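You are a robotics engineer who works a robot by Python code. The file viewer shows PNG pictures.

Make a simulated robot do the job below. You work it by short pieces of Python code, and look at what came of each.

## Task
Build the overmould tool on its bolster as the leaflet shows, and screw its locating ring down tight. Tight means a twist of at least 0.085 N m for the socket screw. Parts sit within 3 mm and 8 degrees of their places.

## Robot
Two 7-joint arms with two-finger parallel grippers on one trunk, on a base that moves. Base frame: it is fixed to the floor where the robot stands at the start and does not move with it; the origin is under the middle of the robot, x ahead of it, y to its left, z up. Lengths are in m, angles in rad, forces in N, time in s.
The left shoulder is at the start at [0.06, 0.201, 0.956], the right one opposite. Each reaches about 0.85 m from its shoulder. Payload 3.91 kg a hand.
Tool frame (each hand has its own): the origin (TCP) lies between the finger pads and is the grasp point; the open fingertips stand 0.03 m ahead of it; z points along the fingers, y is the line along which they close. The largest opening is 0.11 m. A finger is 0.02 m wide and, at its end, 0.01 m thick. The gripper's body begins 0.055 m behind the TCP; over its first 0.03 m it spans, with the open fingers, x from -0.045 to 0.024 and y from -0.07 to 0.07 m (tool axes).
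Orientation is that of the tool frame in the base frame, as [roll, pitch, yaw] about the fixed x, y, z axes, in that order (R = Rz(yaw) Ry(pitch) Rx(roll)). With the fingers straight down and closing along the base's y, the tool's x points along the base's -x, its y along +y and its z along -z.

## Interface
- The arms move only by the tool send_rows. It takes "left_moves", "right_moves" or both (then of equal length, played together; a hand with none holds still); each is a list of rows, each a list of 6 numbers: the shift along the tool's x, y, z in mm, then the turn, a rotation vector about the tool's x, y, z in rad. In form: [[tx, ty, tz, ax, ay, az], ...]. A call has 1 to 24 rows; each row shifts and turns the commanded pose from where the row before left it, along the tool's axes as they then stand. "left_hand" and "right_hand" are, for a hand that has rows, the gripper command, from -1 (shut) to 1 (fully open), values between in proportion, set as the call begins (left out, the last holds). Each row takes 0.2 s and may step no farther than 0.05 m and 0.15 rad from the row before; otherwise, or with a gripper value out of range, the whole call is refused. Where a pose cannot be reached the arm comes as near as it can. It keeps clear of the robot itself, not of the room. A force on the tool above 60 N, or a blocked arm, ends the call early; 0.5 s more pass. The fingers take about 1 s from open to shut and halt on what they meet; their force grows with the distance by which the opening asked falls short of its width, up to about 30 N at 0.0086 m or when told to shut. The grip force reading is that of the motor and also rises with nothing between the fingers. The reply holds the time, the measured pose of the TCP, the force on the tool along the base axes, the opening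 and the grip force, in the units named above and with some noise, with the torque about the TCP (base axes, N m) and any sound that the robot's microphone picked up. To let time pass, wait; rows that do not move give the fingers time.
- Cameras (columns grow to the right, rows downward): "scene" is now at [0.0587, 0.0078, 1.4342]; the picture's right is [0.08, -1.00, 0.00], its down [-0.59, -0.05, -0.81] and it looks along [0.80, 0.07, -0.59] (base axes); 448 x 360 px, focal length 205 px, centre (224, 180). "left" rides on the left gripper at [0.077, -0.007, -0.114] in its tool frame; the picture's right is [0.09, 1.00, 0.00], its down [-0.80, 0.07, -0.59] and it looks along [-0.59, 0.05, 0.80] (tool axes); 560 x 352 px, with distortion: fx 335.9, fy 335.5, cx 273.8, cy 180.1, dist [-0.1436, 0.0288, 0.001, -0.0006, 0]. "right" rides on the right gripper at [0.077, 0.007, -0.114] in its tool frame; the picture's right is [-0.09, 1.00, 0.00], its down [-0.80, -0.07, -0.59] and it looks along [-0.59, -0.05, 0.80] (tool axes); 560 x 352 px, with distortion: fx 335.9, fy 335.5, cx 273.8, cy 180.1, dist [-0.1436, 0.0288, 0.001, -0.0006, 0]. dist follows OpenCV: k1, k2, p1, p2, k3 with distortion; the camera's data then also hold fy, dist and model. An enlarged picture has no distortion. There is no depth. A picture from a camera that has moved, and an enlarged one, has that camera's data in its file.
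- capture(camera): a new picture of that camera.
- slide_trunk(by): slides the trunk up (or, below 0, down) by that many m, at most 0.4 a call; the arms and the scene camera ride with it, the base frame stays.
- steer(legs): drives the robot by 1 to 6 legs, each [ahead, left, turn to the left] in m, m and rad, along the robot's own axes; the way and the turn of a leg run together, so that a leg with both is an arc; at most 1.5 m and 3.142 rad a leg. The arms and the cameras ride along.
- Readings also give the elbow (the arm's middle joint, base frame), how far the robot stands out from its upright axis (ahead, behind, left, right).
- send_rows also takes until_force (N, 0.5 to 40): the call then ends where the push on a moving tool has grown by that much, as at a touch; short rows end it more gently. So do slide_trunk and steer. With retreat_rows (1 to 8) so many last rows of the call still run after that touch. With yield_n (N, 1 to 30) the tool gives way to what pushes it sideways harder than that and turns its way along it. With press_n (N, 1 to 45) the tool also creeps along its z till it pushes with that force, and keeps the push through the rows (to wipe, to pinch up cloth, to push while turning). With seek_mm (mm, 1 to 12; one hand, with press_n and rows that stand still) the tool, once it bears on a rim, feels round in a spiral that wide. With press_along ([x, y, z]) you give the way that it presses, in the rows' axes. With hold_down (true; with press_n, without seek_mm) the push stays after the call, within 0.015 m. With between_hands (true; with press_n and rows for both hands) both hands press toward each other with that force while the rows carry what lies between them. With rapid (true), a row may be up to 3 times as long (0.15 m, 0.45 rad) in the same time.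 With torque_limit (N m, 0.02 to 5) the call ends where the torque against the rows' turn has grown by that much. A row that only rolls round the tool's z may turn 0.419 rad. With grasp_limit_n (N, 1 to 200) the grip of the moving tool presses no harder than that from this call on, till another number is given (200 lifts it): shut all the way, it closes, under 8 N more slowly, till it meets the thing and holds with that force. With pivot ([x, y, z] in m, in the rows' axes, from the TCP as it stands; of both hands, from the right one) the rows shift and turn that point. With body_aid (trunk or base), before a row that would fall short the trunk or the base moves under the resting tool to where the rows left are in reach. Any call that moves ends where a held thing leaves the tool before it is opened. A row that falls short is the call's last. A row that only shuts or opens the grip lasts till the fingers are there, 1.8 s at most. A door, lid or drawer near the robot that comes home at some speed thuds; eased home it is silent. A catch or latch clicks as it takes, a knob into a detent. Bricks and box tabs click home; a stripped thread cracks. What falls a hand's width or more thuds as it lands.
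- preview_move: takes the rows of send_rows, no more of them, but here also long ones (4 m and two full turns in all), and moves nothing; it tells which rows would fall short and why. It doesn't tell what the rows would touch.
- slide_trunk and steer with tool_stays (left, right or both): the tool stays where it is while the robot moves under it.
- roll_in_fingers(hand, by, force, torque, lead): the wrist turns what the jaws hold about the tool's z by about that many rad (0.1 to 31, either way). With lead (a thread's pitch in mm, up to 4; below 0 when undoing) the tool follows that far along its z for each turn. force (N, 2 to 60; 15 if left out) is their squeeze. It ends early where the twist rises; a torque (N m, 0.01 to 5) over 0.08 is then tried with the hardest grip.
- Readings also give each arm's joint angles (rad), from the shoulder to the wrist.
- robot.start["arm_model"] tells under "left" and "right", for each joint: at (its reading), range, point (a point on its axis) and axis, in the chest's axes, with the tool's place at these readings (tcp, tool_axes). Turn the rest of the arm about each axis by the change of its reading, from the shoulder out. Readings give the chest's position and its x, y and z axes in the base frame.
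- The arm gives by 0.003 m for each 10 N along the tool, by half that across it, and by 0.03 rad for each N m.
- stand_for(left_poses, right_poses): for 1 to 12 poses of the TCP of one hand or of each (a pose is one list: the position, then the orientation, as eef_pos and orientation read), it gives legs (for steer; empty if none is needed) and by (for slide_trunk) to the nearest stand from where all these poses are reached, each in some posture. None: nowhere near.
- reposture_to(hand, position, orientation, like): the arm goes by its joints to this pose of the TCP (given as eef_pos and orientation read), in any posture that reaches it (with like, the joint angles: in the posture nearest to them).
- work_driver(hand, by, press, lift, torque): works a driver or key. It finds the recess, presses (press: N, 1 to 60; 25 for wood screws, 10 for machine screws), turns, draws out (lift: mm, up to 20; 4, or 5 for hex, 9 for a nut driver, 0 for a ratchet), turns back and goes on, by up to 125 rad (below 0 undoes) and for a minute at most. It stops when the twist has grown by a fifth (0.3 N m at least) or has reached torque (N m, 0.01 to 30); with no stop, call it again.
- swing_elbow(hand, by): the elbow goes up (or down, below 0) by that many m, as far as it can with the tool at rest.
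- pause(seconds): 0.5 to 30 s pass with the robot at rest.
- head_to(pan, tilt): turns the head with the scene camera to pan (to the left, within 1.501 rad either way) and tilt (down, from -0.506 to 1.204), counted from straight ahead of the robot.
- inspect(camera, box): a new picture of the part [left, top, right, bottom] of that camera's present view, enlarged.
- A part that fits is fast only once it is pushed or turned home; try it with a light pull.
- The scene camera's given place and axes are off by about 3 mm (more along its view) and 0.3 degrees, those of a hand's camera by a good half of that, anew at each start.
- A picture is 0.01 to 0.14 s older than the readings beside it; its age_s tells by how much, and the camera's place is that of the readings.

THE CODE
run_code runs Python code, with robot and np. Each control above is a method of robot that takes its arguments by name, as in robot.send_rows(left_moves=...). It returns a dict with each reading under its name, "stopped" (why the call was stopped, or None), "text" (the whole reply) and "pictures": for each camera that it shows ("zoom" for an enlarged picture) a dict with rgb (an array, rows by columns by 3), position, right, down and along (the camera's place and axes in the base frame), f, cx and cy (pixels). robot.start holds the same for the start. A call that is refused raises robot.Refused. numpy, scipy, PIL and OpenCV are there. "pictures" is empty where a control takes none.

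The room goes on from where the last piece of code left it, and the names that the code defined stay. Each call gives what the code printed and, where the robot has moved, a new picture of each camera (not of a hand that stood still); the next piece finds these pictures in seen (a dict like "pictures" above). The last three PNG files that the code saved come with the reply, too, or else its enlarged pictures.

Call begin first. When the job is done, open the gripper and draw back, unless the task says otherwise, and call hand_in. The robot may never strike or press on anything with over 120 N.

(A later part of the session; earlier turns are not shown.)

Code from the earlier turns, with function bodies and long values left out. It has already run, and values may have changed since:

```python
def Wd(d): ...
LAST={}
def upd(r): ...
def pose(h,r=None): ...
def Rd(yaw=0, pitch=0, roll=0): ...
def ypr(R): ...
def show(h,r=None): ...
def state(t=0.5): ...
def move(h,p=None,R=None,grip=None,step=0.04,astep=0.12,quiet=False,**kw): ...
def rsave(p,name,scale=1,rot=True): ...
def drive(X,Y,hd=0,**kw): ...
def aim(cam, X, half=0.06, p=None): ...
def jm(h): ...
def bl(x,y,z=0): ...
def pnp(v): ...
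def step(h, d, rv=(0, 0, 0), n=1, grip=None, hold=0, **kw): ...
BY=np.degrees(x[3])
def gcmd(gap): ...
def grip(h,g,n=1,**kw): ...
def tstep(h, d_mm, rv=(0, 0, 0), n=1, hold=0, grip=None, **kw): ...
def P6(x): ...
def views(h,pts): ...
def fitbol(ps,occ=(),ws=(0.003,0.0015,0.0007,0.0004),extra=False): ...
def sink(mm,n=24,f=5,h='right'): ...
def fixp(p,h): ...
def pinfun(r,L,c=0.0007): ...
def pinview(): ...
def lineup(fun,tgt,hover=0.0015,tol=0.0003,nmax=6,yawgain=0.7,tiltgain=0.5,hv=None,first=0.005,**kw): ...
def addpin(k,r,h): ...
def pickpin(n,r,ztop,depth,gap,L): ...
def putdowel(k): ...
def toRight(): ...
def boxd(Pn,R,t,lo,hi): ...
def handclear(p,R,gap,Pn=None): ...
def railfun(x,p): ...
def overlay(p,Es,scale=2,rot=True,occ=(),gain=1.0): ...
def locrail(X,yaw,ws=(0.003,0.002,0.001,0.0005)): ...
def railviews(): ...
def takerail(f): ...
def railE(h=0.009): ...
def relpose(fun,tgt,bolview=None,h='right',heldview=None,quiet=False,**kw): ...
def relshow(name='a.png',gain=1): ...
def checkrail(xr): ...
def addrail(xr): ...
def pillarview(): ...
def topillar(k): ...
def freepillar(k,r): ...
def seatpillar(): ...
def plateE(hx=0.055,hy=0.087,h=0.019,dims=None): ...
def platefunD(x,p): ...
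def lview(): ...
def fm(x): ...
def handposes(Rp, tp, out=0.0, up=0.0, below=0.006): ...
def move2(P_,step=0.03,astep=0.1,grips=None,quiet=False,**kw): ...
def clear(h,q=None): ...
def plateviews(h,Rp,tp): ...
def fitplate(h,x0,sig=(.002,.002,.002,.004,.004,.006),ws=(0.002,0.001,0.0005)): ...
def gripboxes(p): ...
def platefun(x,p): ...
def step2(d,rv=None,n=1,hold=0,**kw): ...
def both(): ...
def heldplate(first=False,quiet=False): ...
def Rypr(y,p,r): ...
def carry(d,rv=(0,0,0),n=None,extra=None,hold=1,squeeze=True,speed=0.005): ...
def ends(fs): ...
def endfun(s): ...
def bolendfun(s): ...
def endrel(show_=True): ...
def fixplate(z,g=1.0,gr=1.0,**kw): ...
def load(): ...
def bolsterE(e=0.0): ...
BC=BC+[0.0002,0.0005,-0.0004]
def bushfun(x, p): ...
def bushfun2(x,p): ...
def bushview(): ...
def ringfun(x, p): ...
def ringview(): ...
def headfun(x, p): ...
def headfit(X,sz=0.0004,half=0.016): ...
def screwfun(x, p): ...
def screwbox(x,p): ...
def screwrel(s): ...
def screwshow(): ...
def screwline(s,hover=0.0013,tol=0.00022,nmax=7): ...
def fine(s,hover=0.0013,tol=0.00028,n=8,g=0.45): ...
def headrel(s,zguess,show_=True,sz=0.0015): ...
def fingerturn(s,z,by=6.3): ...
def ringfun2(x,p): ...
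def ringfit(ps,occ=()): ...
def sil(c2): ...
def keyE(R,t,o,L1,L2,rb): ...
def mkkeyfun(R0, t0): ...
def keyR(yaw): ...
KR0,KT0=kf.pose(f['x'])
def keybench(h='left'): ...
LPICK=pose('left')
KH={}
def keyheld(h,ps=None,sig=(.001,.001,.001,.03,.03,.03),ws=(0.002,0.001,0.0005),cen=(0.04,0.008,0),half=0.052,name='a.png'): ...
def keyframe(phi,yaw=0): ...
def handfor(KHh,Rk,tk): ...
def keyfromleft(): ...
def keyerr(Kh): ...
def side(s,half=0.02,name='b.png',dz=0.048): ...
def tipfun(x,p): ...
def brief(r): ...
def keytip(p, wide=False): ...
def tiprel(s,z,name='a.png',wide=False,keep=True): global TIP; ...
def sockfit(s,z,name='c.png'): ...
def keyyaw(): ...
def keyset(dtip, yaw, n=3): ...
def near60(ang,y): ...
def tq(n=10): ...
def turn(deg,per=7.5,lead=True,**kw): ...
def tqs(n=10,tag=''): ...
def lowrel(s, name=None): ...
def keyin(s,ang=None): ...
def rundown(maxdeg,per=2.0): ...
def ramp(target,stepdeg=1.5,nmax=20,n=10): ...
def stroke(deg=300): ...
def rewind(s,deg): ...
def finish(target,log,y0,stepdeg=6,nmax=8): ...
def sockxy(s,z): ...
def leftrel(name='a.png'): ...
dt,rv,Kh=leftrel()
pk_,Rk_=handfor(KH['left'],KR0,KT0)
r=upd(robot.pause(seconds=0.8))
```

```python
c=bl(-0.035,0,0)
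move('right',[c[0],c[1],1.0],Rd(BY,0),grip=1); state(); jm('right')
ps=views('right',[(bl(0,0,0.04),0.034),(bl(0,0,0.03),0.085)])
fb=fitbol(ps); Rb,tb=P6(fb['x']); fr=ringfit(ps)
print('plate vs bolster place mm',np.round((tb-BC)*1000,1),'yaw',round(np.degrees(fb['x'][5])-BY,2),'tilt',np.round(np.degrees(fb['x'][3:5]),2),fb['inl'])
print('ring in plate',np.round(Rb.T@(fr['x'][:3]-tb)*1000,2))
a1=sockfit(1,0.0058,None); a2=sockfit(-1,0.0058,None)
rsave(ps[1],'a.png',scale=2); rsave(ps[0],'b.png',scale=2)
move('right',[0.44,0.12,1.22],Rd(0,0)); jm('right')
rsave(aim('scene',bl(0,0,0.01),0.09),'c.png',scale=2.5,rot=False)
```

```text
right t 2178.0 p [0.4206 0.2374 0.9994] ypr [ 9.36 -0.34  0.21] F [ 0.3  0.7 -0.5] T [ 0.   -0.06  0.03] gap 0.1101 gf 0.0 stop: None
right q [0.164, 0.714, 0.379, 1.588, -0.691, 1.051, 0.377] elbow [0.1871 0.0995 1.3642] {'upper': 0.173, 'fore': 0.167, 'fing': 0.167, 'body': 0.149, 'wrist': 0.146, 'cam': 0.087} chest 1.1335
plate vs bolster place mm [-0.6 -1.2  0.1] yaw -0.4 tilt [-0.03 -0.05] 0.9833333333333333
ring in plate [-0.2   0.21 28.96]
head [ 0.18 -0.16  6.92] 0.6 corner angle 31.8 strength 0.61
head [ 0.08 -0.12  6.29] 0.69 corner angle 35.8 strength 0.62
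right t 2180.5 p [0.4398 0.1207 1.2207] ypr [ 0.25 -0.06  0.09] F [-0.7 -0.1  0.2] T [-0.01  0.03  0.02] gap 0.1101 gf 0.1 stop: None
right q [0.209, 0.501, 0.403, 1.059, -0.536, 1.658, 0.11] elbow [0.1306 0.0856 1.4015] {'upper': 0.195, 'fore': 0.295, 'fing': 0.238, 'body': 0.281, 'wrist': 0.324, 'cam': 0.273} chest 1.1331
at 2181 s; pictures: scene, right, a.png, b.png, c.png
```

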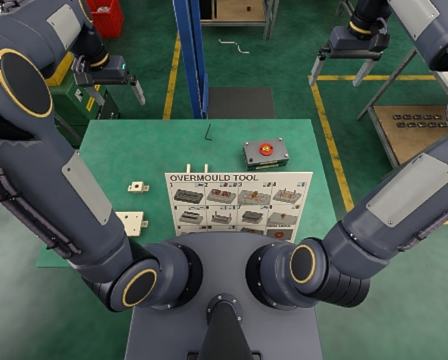

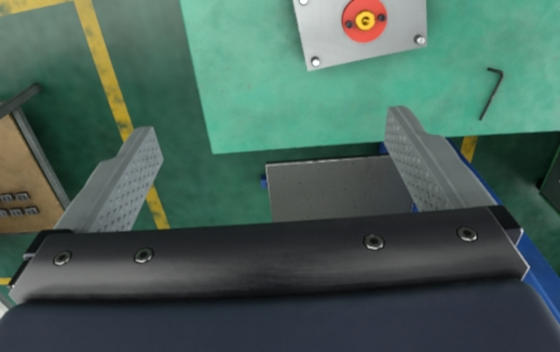

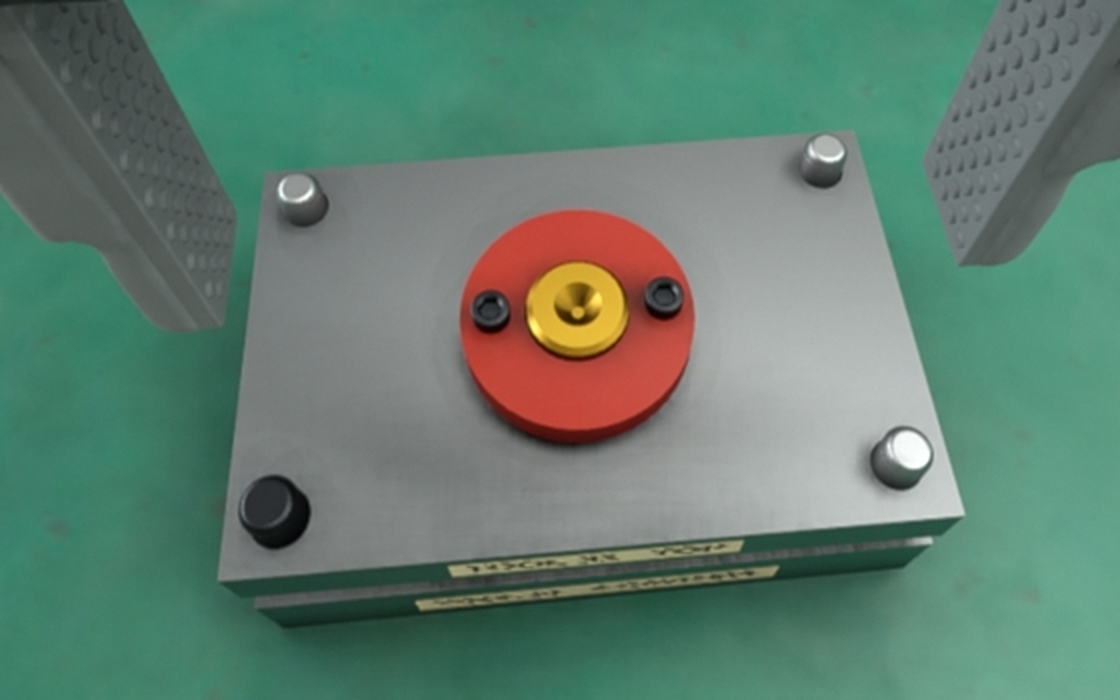

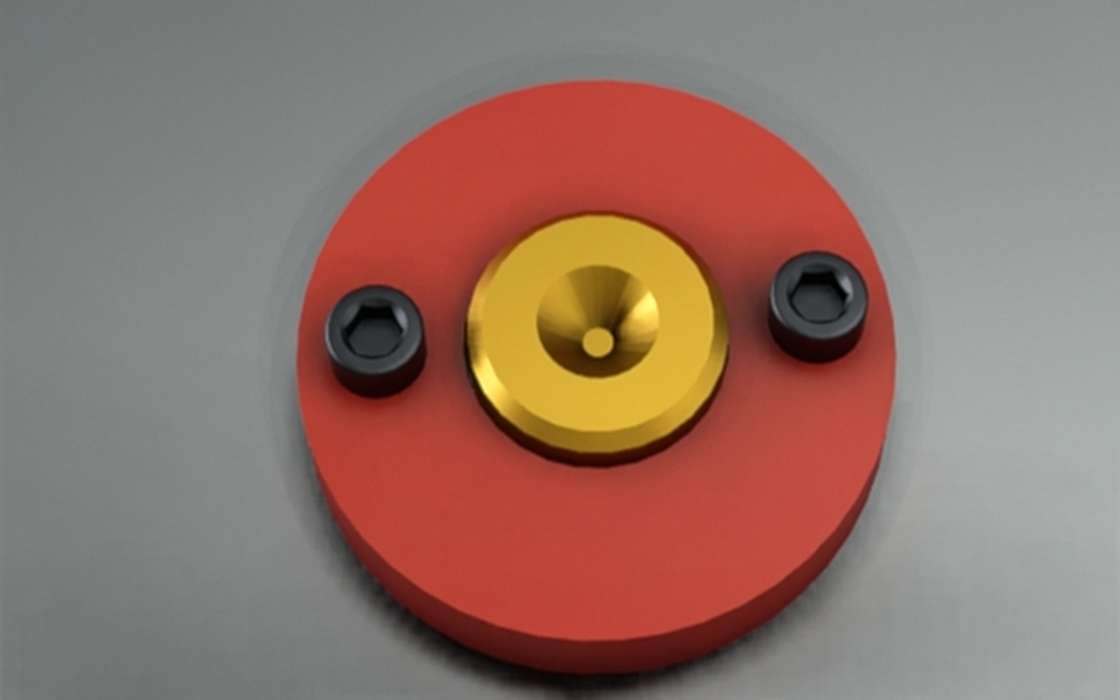

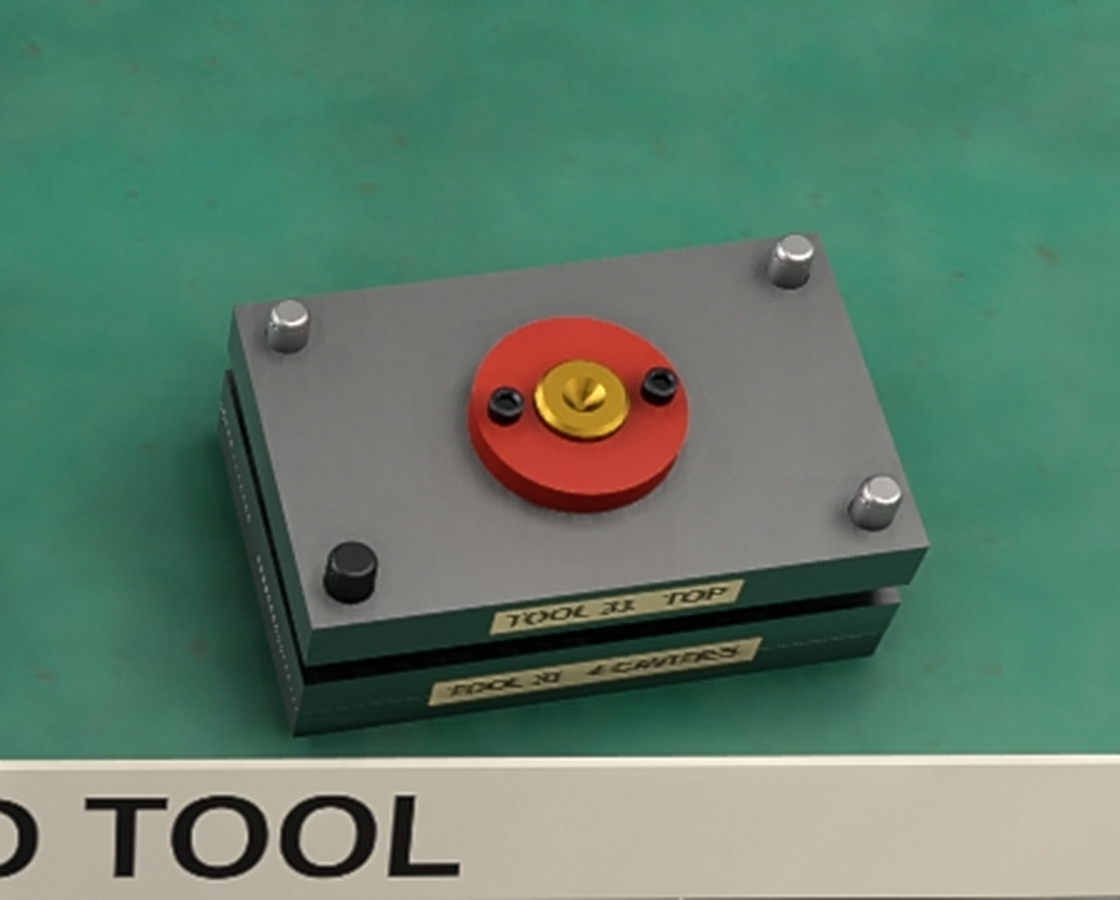

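```python
drive(-0.33,0.42,until_force=10); state(); jm('right'); jm('left')
rsave(aim('scene',np.array([0.15,0.378,0.92]),0.16),'a.png',scale=3,rot=False)
rsave(aim('scene',np.array([0.105,0.43,0.85]),0.07),'b.png',scale=2.5,rot=False)
rsave(aim('scene',np.array([0.36,0.55,0.80]),0.36),'c.png',scale=3,rot=False)
```

```text
base [-0.3248  0.4175  0.002 ] stop: None
right q [0.209, 0.501, 0.403, 1.061, -0.536, 1.658, 0.112] elbow [-0.1082  0.0859  1.4007] {'upper': 0.399, 'fore': 0.311, 'fing': 0.134, 'body': 0.218, 'wrist': 0.283, 'cam': 0.254} chest 1.1336
left q [-0.525, 0.471, -0.822, 1.368, 0.021, 1.279, -0.227] elbow [-0.1333  0.6519  1.4413] {'upper': 0.401, 'fore': 0.29, 'fing': 0.107, 'body': 0.182, 'wrist': 0.25, 'cam': 0.231} chest 1.1336
at 2186 s; pictures: scene, right, left, a.png, b.png, c.png
```

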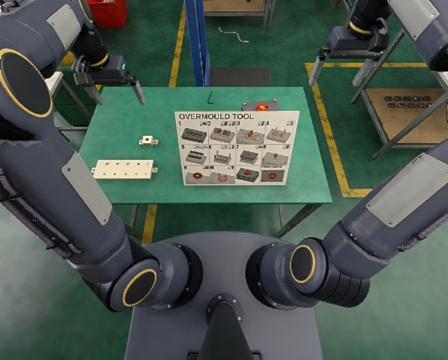

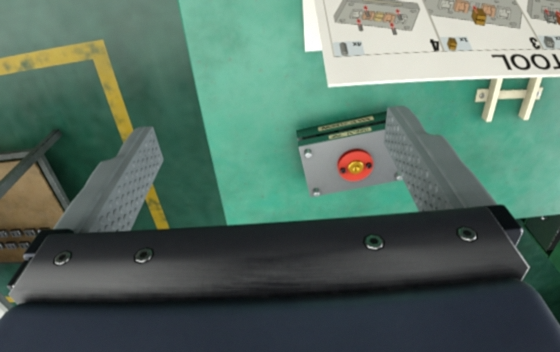

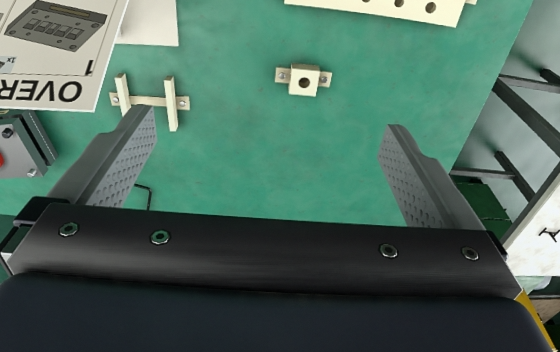

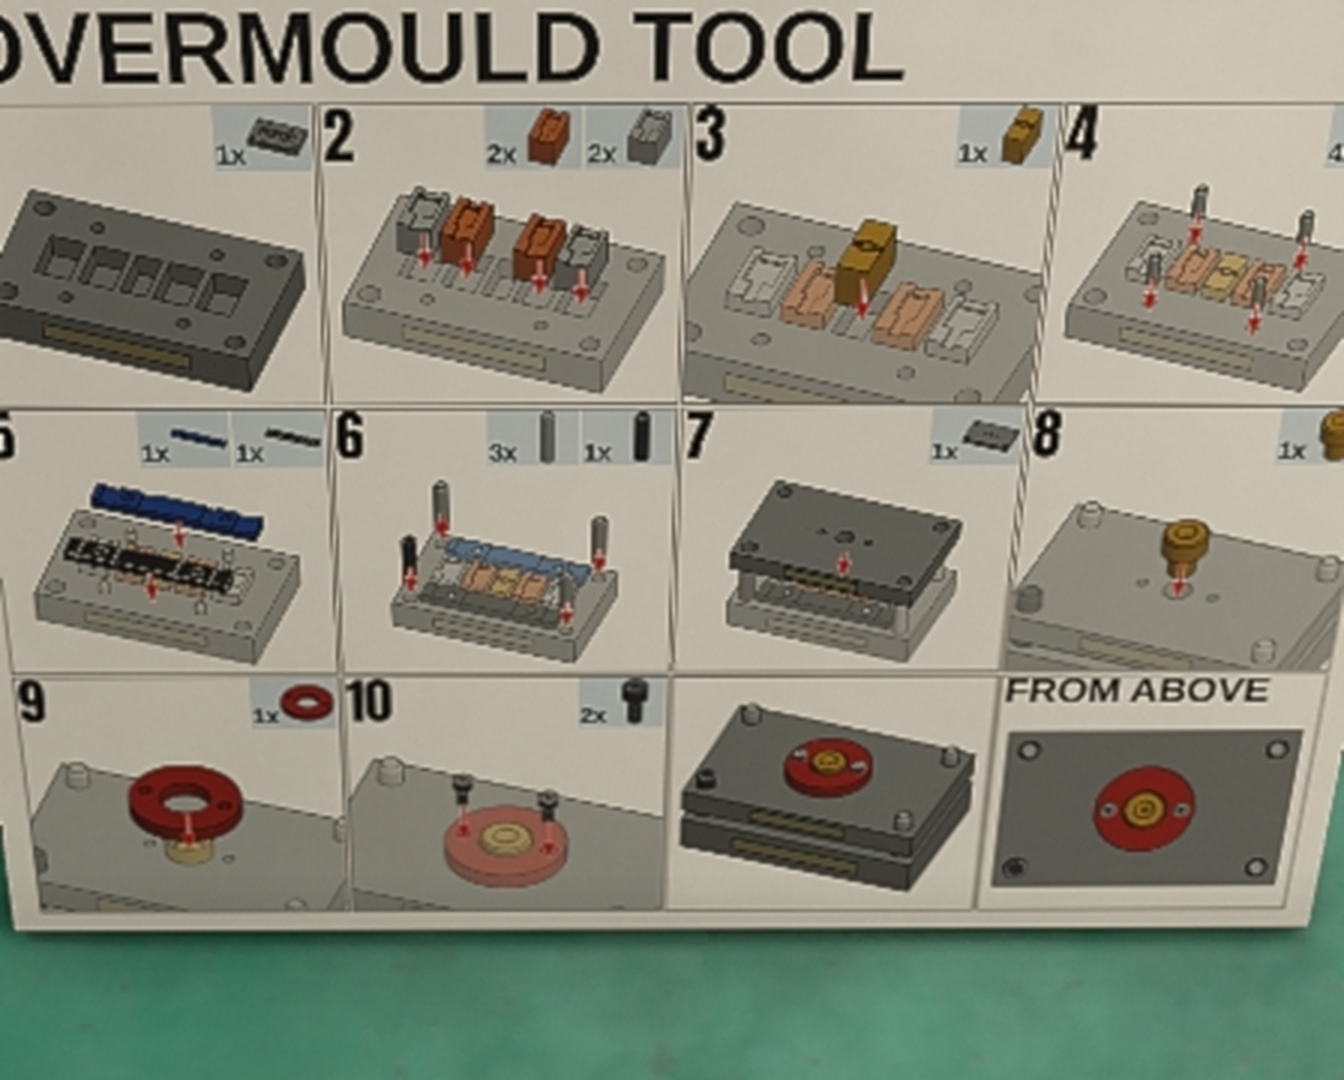

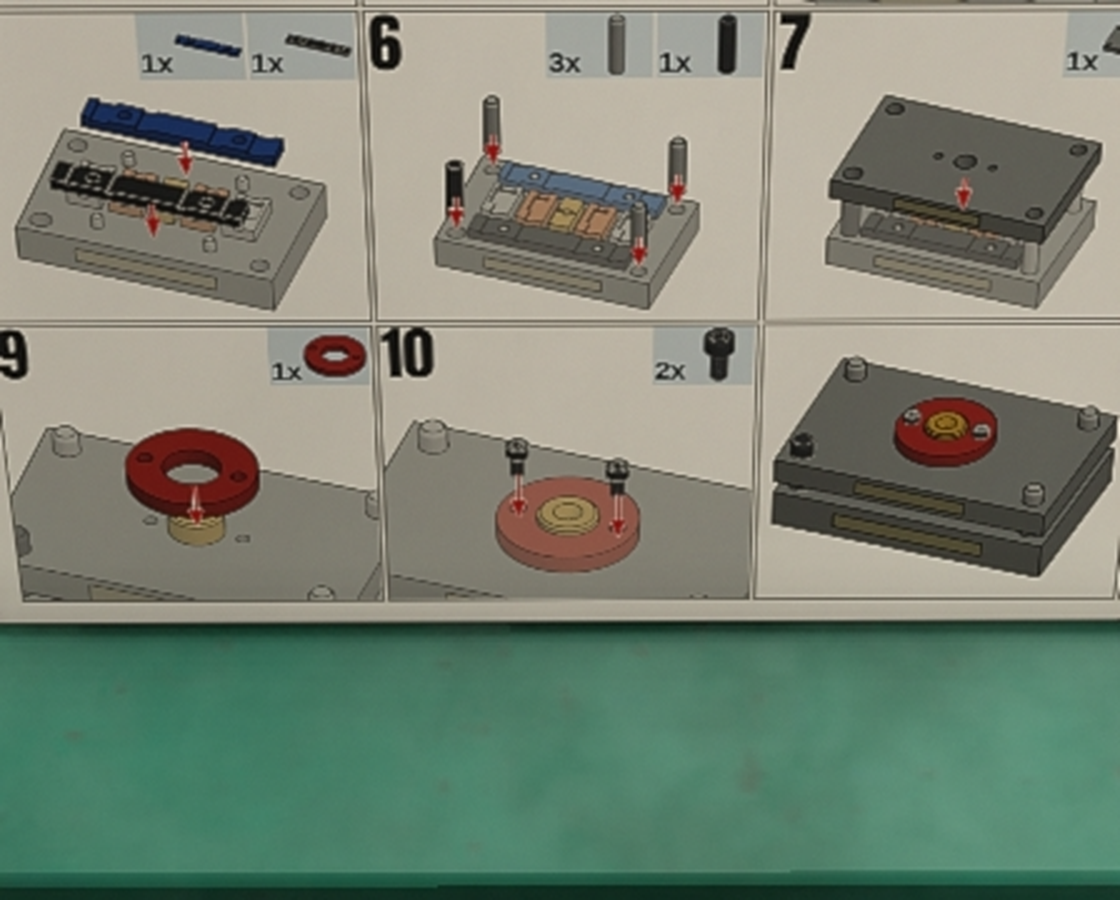

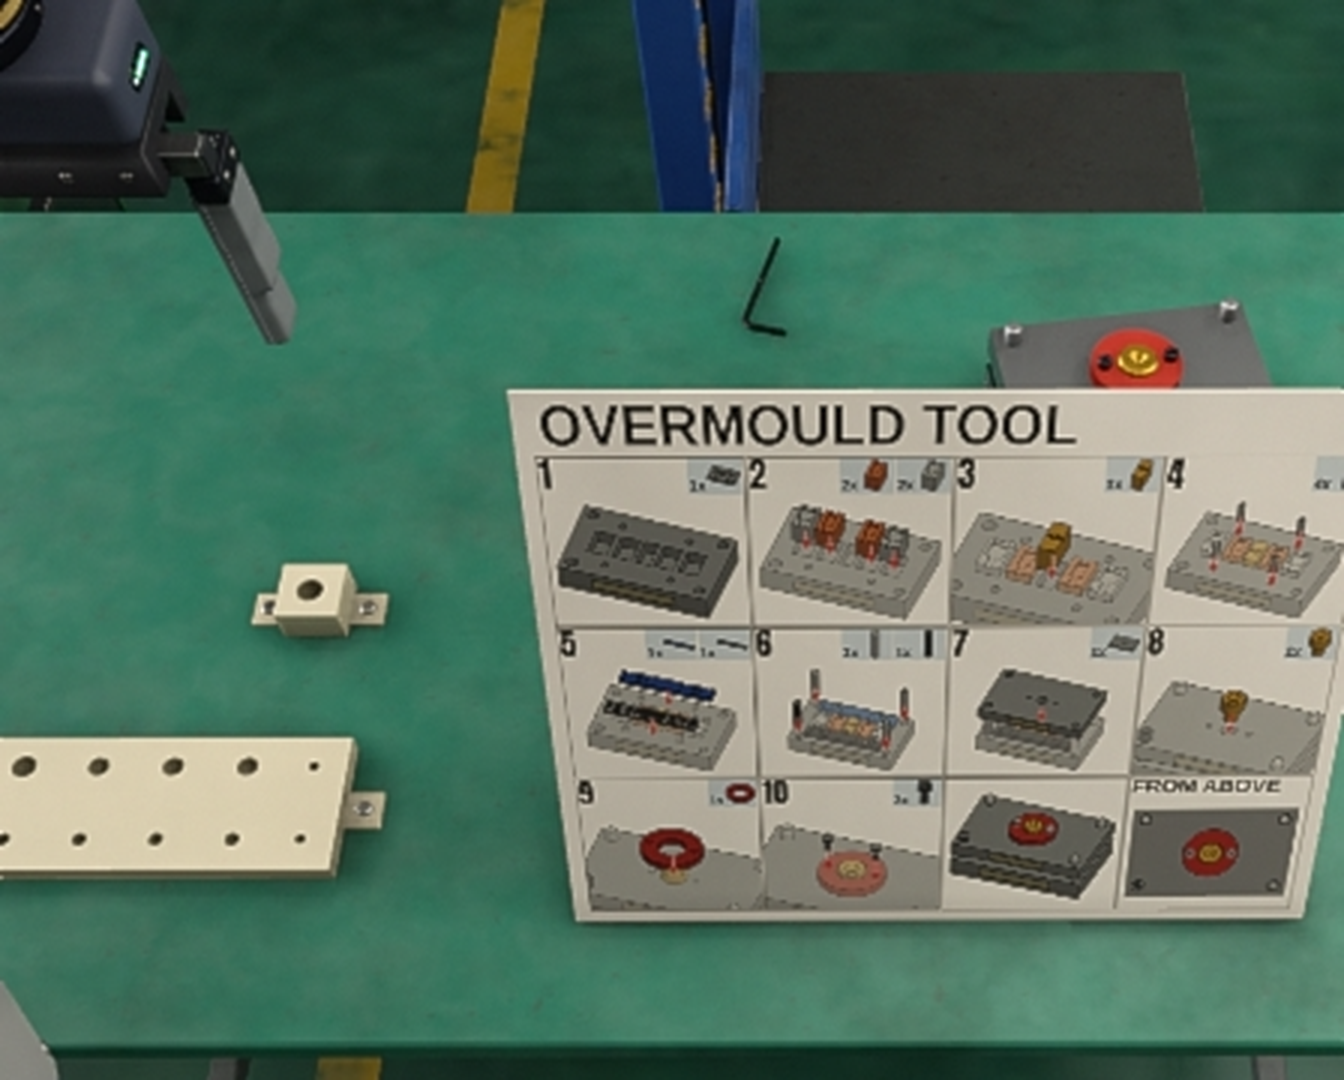

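Request:
hand_in()

```text
Handed in.
```

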